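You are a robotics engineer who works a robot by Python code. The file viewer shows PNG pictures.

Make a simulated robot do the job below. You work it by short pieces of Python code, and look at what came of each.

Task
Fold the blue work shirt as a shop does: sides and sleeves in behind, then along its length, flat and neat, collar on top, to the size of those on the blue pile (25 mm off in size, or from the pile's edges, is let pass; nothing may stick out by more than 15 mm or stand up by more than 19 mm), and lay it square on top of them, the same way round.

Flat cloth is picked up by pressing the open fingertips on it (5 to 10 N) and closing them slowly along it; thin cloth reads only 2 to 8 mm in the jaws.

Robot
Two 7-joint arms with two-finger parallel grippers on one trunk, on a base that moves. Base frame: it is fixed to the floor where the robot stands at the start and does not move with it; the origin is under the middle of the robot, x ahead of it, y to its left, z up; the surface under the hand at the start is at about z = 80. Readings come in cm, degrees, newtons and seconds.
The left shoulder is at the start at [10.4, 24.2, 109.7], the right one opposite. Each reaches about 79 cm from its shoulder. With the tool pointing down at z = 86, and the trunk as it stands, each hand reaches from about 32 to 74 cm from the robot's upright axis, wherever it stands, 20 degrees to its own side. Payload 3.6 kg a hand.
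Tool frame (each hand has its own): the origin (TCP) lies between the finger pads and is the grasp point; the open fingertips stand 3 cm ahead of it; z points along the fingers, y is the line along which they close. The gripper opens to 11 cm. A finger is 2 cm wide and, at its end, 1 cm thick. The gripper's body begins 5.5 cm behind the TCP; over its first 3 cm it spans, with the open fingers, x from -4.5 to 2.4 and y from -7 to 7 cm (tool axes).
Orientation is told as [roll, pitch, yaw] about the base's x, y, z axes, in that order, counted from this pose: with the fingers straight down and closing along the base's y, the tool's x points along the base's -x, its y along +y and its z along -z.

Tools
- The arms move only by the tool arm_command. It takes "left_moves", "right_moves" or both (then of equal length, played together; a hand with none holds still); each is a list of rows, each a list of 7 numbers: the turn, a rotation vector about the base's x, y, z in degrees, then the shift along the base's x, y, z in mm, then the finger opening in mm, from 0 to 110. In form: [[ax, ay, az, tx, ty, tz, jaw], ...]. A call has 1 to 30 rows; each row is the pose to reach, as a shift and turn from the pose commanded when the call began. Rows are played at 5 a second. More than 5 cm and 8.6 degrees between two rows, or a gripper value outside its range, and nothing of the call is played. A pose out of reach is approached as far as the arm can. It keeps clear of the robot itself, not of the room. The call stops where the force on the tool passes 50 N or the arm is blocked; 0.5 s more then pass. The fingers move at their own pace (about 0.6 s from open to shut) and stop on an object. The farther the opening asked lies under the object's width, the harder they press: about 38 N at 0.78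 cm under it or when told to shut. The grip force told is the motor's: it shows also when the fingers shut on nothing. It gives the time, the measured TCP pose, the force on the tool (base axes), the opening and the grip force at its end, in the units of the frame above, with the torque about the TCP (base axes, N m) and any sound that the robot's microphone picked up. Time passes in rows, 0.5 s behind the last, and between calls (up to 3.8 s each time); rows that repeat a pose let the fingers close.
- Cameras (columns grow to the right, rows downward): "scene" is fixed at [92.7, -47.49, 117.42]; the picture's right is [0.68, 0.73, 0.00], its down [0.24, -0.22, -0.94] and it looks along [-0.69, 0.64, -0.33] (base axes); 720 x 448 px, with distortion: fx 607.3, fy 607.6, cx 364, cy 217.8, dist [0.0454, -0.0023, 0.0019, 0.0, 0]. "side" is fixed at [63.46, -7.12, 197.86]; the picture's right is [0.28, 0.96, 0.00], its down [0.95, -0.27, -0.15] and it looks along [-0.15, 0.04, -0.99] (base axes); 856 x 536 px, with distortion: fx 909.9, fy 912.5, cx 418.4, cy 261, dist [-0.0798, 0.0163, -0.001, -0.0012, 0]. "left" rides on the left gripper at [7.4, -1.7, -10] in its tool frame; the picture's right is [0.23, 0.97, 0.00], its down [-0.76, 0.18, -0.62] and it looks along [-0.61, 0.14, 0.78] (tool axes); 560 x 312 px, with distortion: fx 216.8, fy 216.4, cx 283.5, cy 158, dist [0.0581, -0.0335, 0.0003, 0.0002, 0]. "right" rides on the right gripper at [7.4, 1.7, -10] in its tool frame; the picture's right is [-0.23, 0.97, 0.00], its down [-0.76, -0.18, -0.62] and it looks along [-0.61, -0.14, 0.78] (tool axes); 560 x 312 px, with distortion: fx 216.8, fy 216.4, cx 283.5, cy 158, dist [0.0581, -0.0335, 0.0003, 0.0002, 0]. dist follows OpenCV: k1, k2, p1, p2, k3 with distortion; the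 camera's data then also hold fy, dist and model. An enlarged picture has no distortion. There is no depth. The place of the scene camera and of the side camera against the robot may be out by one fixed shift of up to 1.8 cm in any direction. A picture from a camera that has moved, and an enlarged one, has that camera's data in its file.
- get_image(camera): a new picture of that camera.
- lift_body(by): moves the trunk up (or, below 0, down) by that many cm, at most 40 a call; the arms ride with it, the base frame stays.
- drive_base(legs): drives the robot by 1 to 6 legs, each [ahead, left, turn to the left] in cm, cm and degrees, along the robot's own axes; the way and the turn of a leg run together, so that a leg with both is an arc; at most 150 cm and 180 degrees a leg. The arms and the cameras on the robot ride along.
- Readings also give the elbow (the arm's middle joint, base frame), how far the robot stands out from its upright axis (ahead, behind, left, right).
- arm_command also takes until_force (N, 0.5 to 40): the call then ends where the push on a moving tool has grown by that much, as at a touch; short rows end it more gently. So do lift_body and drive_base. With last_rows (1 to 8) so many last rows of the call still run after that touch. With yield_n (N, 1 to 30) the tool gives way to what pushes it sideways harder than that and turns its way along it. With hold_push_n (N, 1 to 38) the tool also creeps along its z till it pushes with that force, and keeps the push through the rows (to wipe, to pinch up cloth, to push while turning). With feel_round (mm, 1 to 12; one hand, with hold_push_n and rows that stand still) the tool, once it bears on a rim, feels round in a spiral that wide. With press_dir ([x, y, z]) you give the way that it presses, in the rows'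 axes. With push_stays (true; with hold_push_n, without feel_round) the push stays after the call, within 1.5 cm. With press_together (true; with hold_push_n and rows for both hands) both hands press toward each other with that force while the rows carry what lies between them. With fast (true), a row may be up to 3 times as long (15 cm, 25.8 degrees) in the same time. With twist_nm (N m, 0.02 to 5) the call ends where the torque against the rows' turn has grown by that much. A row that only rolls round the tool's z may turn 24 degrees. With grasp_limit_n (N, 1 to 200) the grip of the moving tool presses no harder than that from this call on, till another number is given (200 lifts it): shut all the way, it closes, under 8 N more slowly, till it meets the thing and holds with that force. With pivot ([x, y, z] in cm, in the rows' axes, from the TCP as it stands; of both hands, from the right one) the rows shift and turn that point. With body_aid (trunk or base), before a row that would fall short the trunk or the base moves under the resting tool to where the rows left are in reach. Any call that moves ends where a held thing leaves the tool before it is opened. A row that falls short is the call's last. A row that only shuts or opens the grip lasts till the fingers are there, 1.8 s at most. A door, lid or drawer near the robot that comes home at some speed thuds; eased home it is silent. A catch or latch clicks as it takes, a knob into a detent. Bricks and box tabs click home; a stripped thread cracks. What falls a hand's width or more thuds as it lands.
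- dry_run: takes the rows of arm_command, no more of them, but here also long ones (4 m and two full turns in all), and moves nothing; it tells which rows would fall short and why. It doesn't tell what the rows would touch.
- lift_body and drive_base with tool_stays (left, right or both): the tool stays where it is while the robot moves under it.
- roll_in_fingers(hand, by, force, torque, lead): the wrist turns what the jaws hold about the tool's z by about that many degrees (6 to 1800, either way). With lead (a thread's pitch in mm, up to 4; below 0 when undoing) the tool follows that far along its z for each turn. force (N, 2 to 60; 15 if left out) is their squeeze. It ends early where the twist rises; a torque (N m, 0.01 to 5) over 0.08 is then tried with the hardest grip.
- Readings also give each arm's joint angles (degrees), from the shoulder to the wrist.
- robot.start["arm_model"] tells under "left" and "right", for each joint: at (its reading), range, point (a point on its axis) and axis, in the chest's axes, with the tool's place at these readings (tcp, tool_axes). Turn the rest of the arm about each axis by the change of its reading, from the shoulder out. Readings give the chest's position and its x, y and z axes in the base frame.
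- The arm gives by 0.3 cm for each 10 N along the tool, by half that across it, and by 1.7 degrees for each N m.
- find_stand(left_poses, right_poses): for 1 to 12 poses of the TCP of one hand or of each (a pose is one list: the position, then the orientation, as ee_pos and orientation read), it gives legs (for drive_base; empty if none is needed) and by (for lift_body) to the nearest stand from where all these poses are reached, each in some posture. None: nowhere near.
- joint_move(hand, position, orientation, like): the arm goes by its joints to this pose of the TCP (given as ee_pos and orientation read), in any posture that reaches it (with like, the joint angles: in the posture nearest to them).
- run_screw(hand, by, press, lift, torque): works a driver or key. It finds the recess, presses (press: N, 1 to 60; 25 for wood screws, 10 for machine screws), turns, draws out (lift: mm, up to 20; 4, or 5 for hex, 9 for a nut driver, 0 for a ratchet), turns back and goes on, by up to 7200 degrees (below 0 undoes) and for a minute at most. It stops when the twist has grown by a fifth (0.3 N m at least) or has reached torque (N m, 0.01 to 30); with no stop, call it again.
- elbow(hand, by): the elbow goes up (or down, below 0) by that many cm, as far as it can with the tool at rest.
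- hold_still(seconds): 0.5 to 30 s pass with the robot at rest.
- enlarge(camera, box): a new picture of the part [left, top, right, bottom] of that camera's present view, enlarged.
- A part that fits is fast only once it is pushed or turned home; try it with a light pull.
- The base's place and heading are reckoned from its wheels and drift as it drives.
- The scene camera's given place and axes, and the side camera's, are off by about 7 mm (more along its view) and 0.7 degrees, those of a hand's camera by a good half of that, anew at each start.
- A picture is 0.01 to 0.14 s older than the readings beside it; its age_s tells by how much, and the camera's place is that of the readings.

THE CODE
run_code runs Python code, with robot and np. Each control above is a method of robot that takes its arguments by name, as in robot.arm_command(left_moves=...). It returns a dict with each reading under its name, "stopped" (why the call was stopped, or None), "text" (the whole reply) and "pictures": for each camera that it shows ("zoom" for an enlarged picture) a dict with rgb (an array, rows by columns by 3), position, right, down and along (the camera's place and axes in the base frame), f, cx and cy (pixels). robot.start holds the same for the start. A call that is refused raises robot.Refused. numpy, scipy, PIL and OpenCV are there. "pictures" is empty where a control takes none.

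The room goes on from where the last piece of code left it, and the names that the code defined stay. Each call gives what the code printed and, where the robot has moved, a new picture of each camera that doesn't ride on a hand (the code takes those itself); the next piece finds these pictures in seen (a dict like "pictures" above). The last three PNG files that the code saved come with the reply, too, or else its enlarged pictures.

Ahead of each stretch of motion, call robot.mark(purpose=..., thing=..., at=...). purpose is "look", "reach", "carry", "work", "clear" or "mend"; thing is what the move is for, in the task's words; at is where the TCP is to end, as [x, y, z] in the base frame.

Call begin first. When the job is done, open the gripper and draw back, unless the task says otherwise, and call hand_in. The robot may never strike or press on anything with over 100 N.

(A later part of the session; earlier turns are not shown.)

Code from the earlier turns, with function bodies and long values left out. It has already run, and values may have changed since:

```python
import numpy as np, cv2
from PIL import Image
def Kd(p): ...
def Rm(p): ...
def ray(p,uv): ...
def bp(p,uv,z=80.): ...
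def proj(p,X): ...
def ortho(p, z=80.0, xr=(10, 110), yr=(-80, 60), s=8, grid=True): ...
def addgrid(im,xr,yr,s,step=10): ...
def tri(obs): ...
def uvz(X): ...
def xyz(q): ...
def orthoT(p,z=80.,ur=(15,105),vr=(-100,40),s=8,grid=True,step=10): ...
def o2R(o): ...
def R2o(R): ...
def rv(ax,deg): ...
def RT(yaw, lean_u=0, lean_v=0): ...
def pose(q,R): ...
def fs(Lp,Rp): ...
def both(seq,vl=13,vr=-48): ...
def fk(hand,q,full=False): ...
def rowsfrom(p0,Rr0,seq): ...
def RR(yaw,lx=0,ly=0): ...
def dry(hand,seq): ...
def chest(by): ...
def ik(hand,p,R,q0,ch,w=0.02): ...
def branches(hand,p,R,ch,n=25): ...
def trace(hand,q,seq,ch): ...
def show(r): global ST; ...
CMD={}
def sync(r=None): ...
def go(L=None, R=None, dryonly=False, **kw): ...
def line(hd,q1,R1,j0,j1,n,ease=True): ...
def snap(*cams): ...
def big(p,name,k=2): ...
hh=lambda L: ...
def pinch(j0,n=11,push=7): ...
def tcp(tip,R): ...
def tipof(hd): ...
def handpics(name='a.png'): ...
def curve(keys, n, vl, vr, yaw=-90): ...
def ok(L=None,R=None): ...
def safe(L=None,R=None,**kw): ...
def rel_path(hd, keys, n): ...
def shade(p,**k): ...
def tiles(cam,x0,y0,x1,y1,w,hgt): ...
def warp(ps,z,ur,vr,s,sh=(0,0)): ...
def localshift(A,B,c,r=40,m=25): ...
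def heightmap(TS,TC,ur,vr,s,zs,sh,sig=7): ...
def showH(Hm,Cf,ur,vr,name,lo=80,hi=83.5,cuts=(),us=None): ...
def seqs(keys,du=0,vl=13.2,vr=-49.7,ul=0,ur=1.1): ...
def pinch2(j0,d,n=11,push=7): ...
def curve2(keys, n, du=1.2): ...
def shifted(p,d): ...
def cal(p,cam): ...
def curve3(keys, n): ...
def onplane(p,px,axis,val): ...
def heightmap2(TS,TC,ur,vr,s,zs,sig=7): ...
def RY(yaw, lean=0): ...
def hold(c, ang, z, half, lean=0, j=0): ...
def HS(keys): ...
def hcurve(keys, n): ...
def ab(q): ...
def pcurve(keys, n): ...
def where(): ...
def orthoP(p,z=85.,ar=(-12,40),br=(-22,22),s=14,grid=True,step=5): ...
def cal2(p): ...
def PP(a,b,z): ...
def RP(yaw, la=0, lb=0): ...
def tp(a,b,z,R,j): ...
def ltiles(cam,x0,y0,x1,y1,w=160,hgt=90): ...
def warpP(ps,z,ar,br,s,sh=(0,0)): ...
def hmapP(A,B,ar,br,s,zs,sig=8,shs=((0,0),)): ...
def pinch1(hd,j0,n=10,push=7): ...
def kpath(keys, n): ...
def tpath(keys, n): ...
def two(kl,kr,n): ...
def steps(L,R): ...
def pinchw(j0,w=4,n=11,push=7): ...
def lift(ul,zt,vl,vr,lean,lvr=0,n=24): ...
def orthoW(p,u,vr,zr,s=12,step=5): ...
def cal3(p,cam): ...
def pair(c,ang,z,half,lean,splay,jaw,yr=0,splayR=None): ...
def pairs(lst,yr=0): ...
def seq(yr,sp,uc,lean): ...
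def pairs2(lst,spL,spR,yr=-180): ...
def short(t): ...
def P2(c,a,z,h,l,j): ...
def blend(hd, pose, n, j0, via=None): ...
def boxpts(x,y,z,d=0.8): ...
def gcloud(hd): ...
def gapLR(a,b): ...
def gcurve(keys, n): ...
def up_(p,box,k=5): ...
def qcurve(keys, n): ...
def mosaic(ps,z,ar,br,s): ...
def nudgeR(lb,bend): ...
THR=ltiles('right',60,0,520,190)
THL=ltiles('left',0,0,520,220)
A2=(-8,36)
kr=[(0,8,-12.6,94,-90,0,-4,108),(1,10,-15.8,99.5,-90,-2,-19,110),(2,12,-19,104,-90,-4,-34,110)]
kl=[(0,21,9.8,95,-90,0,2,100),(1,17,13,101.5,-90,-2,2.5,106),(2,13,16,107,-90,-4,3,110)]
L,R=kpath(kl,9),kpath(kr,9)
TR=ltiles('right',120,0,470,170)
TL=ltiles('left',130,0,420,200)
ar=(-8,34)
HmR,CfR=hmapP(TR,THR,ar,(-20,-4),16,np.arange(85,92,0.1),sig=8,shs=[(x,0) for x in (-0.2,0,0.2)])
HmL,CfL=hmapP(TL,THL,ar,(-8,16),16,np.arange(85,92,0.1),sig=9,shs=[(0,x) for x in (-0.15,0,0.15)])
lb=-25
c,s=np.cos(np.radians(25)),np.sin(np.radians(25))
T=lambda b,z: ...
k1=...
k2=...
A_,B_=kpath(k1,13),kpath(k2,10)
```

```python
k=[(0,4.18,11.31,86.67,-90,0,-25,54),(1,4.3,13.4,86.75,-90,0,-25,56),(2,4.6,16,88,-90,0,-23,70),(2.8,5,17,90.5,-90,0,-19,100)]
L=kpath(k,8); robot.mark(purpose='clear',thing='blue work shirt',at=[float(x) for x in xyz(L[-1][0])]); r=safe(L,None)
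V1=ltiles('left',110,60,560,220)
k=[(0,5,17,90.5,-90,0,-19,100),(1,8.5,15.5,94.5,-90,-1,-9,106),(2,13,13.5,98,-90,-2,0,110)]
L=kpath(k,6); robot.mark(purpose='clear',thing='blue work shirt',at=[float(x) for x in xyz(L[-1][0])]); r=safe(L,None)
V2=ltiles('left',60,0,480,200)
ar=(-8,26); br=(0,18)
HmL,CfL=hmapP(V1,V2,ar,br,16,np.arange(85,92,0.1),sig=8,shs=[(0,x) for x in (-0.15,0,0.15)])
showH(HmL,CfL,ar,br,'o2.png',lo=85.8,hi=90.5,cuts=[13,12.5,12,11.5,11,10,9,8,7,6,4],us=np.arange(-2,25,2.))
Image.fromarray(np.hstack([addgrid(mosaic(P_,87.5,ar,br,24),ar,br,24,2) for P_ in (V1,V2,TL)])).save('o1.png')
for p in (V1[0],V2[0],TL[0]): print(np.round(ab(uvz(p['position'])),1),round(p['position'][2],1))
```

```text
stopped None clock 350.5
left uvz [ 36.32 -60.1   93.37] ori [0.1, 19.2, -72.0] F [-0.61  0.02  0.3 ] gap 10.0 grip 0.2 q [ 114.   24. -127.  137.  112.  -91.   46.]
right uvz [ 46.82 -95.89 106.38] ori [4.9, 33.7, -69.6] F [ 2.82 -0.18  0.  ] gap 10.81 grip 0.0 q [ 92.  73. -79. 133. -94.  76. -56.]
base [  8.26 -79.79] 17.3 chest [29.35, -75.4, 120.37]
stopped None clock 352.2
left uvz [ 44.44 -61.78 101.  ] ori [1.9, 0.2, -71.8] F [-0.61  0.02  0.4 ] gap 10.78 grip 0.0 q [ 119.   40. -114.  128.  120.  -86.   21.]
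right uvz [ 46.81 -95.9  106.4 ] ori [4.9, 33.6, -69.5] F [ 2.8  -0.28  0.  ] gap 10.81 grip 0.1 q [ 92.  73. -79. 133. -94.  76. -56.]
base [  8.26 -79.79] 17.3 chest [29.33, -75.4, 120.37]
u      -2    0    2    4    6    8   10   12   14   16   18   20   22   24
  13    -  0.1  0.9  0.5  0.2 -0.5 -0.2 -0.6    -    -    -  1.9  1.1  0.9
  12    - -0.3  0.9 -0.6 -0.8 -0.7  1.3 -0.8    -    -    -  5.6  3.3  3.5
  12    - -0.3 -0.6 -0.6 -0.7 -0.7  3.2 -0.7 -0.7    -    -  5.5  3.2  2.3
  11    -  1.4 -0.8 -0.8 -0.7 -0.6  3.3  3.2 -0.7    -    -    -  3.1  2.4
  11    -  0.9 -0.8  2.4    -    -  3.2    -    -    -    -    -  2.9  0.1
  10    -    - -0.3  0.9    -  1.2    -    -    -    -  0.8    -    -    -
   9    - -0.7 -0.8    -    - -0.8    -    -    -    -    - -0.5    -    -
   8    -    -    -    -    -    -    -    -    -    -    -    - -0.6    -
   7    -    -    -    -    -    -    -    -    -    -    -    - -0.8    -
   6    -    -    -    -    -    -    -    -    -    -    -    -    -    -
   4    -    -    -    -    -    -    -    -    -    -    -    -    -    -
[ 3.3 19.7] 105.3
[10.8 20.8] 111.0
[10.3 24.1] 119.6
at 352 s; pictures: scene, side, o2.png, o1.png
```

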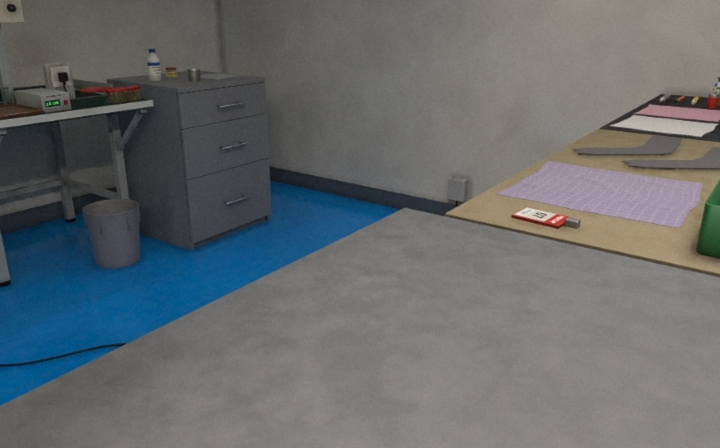

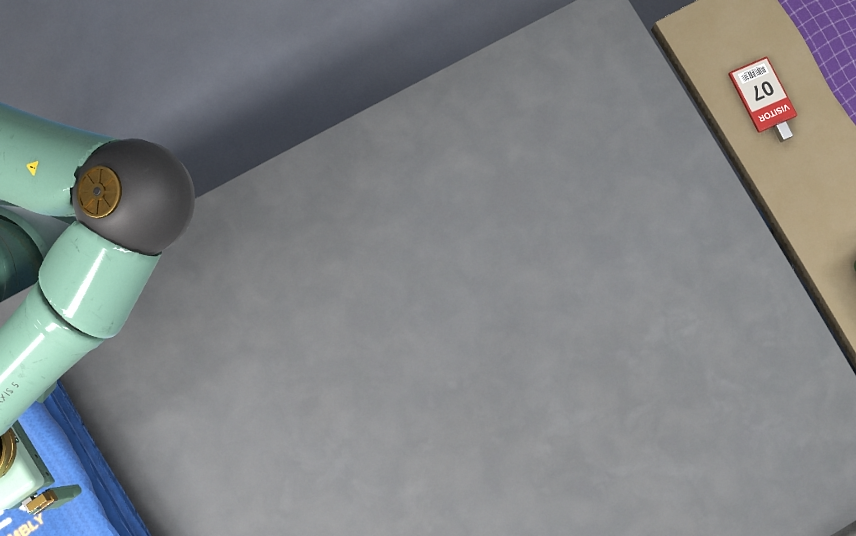

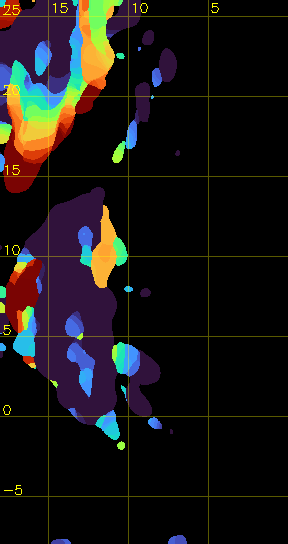

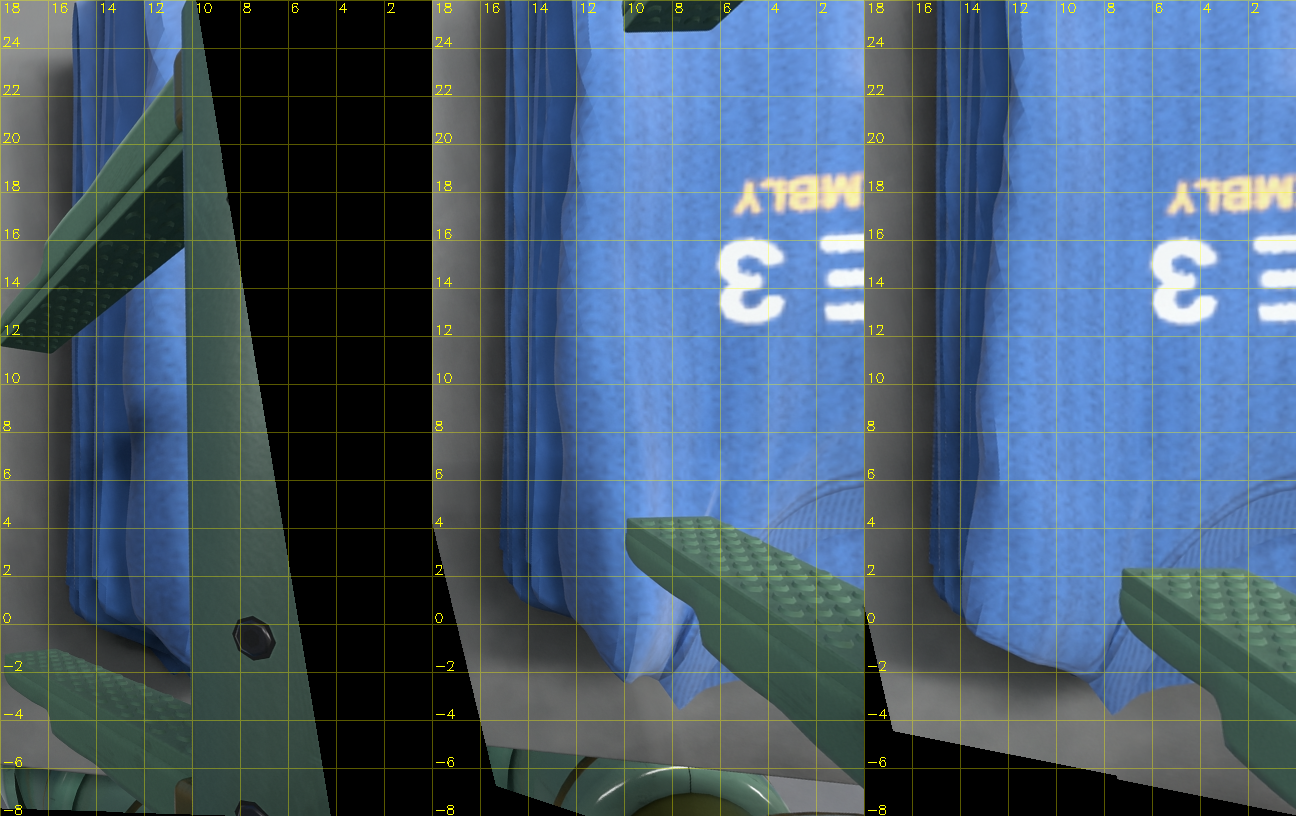

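```python
kl=[(0,13,13.5,98,-90,-2,0,110),(1.6,6.8,11.6,94,-90,0,0,70),(2.8,4.4,10.75,90.9,-90,0,0,50),(3.7,4.3,10.9,88.9,-90,0,0,50),(4.7,4.3,11.45,87.5,-90,0,0,50),(5.3,4.3,11.55,87.2,-90,0,0,50),(6.3,4.3,11.55,88.8,-90,0,0,50),(7.1,4.3,11,91.8,-90,0,0,70),(8,4,9.5,95,-90,0,0,110)]
L=kpath(kl,23); print(steps(L,None))
robot.mark(purpose='work',thing='blue work shirt',at=[float(x) for x in xyz(L[14][0])])
r=safe(L,None)
V1=ltiles('left',110,0,560,200)
Image.fromarray(np.hstack([addgrid(mosaic(P_,87.5,ar,br,24),ar,br,24,2) for P_ in (V1,V2,TL)])).save('o1.png')
print(np.round(ab(uvz(V1[0]['position'])),1),round(V1[0]['position'][2],1))
```

```text
[('left', np.float64(1.89), np.float64(0.66))]
stopped None clock 357.3
left uvz [ 35.98 -66.69  97.97] ori [0.0, 0.0, -72.1] F [-0.28 -0.35 -0.3 ] gap 11.0 grip 0.0 q [ 116.   29. -115.  141.  111.  -80.   42.]
right uvz [ 46.81 -95.87 106.4 ] ori [4.9, 33.6, -69.5] F [ 2.8  -0.28  0.  ] gap 10.81 grip 0.1 q [ 92.  73. -79. 133. -94.  76. -56.]
base [  8.26 -79.79] 17.3 chest [29.33, -75.38, 120.37]
[ 2.3 16.9] 108.0
at 357 s; pictures: scene, side, o1.png
```

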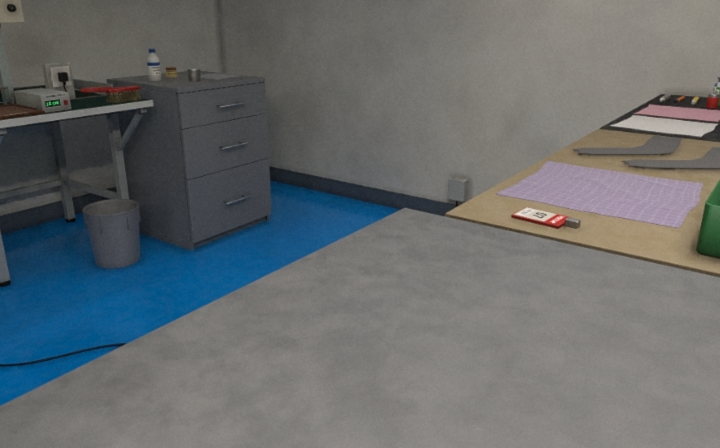

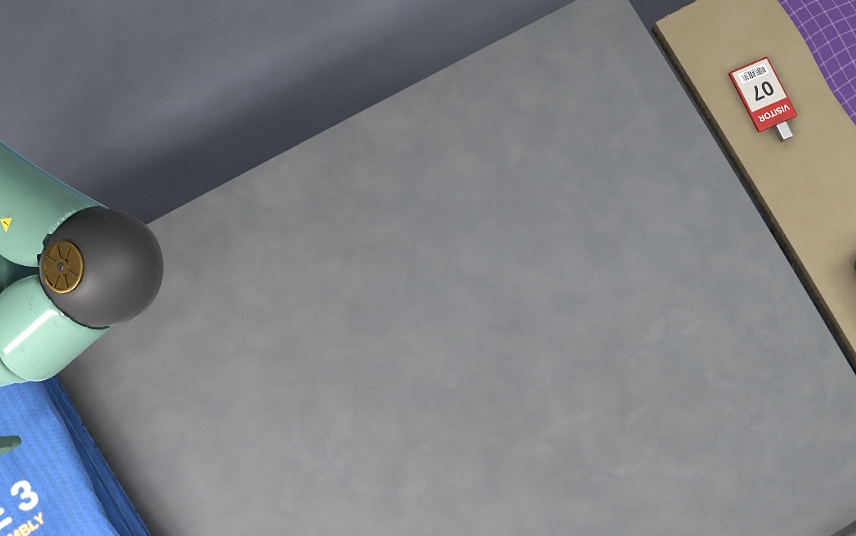

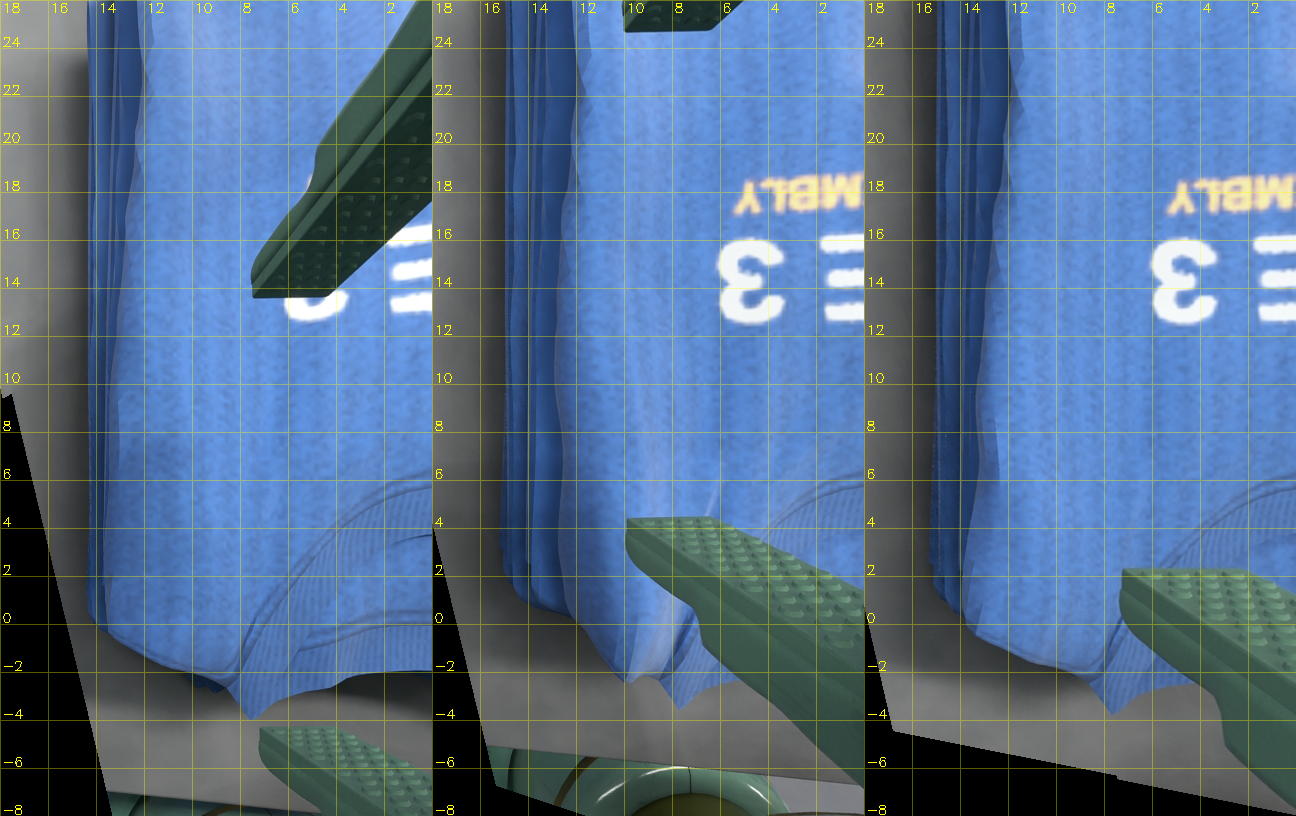

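```python
kl=[(0,4,9.5,95,-90,0,0,110),(1,8,12.5,101.5,-90,-2,1.5,110),(2,12,15.5,107,-90,-4,3,110)]
L=kpath(kl,8); print(steps(L,None))
robot.mark(purpose='clear',thing='blue work shirt',at=[float(x) for x in xyz(L[-1][0])])
r=safe(L,None)
TLp=TL; TL=ltiles('left',130,0,420,200); TR=ltiles('right',120,0,470,170)
ar=(-8,34); br=(-8,16)
HmL,CfL=hmapP(TL,V1,ar,br,16,np.arange(85,92,0.1),sig=9,shs=[(0,x) for x in (-0.15,0,0.15)])
showH(HmL,CfL,ar,br,'o2.png',lo=85.8,hi=90.5,cuts=[13,12.5,12,11,10,9,8,6,4,2,0,-2,-4],us=np.arange(-2,33,2.))
Image.fromarray(np.hstack([addgrid(mosaic(TL,87.3,A2,(-18,18),20),A2,(-18,18),20,2),addgrid(mosaic(TR,87.3,A2,(-20,0),20),A2,(-20,0),20,2)])).save('o1.png')
Image.fromarray(robot.enlarge(camera='left',box=[130,10,420,200])['pictures']['zoom']['rgb']).resize((1120,624),Image.LANCZOS).save('o3.png')
```

```text
[('left', np.float64(2.12), np.float64(0.62))]
stopped None clock 359.3
left uvz [ 43.07 -59.71 109.99] ori [4.0, -2.8, -72.3] F [ 0.12  0.59 -0.2 ] gap 11.0 grip 0.0 q [ 132.   48. -109.  131.  136.  -93.   17.]
right uvz [ 46.8  -95.87 106.4 ] ori [4.9, 33.6, -69.5] F [2.67 0.06 0.2 ] gap 10.81 grip 0.1 q [ 92.  73. -79. 133. -94.  76. -56.]
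base [  8.26 -79.79] 17.3 chest [29.31, -75.38, 120.37]
u      -2    0    2    4    6    8   10   12   14   16   18   20   22   24   26   28   30   32
  13  0.1  1.7  1.7  1.7  2.2  2.2  5.1  2.2  2.4    -  2.9  3.7  5.9  4.0 -0.3 -0.8    - -0.8
  12  0.3  1.8  2.0  2.2  2.3  2.2  2.1  2.3  1.5  2.5  2.4  3.7  2.5  2.7  2.5  1.8    -    -
  12 -0.8  2.1  2.2  2.4  2.3  2.2  2.2  2.4  2.5  2.6  2.7  2.2  2.8  2.8  2.5  1.8    -    -
  11  1.6  2.4  2.5  2.5  2.4  2.3  2.2  2.3  2.5  2.6  2.9  2.9  2.9  2.8  2.6  2.4  2.6  2.3
  10  1.3  2.3  2.4  2.5  2.3  2.2  2.2  2.1  2.0  2.2  2.6  2.7  2.8  2.6  2.5  2.3  2.6  2.3
   9  0.8  2.1  2.3  2.3  2.1  2.1  2.0  1.9  1.8  1.9  2.0  3.2  2.1  2.0  1.9  2.0  2.5  2.2
   8  1.5  1.9  2.0  2.1  2.0  2.0  1.9  1.8  1.6  1.7  1.8  1.9  1.9  1.8  1.8  1.9  2.0  2.1
   6    -    -  2.1  2.0  2.1  2.1  1.9  1.8    - -0.8    -  1.9  1.7  1.6  1.7  2.0  4.2    -
   4    -    -    -  2.0  2.1  2.2  2.3  2.3  5.2    -  0.1    - -0.6  1.9  1.7  2.0  3.9  1.2
   2    -    -    -    -  1.8  2.2  2.2  2.5  2.4  2.4    -    -    -    -  2.1  2.1 -0.4    -
   0    -    -  0.7    -  1.7  2.1  2.5  2.6  2.6  2.6    -    -    -    -    -  1.4 -0.8    -
  -2    -  0.5  0.7  1.0  1.7  2.3  2.6  2.7  2.1 -0.8  2.4  4.6  4.4  4.2  4.8  3.8    -  1.5
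  -4    -  0.4  0.7  0.4  1.7  0.3  0.7    -  1.8 -0.8  1.7  1.0    -    -    -    -  5.1    -
at 359 s; pictures: scene, side, o2.png, o1.png, o3.png
```

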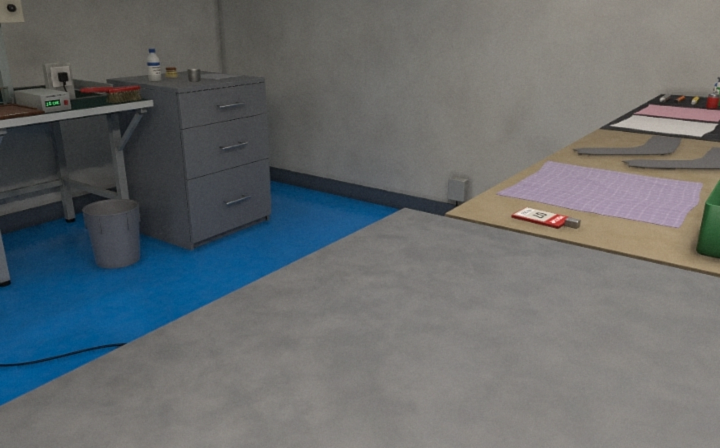

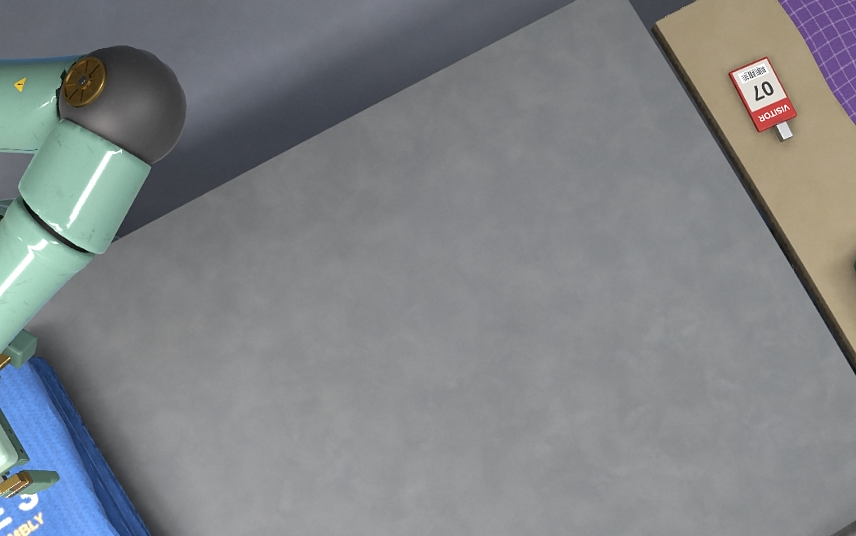

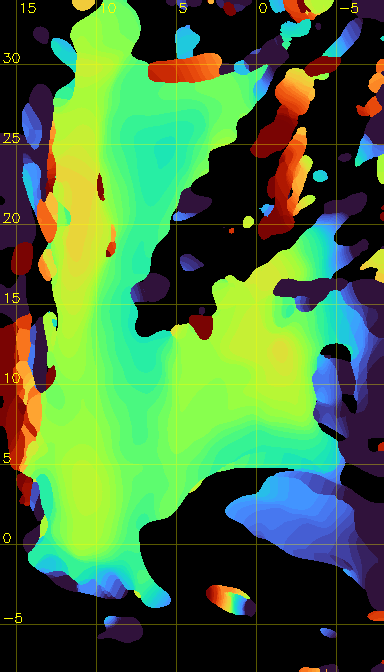

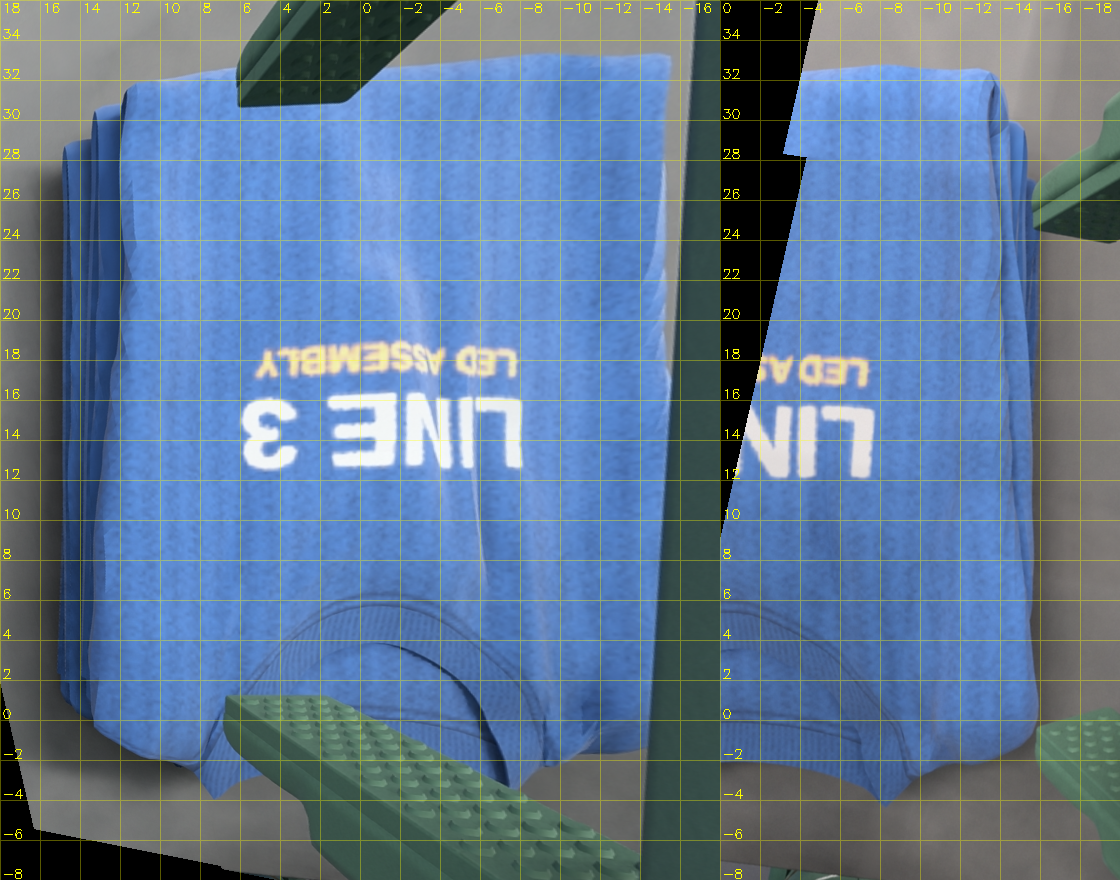

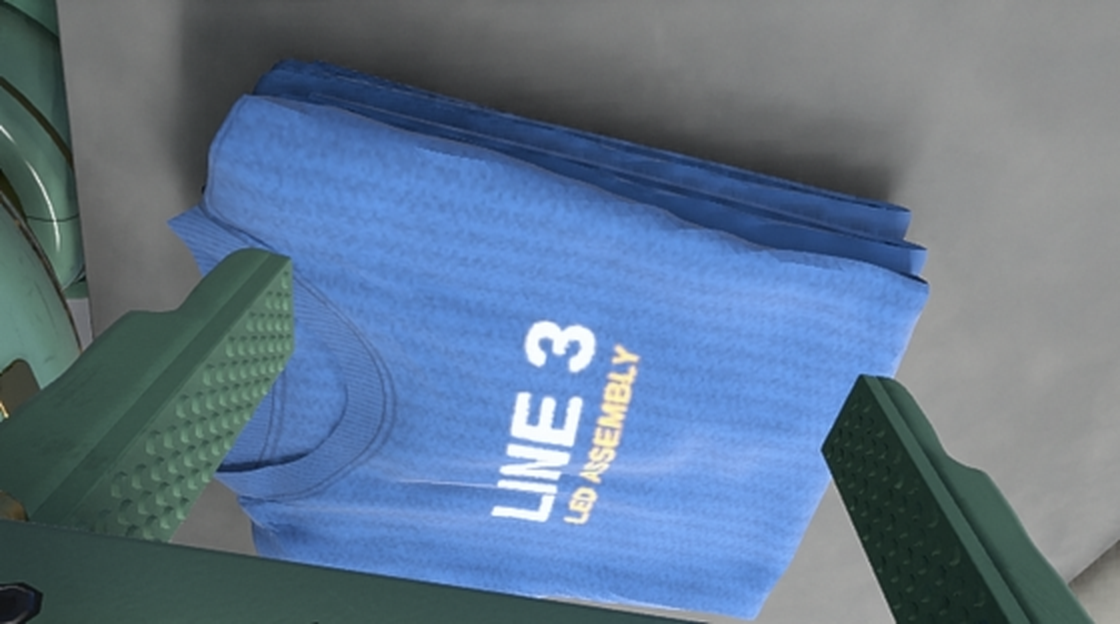

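Request:
hand_in()

```text
Handed in.
```

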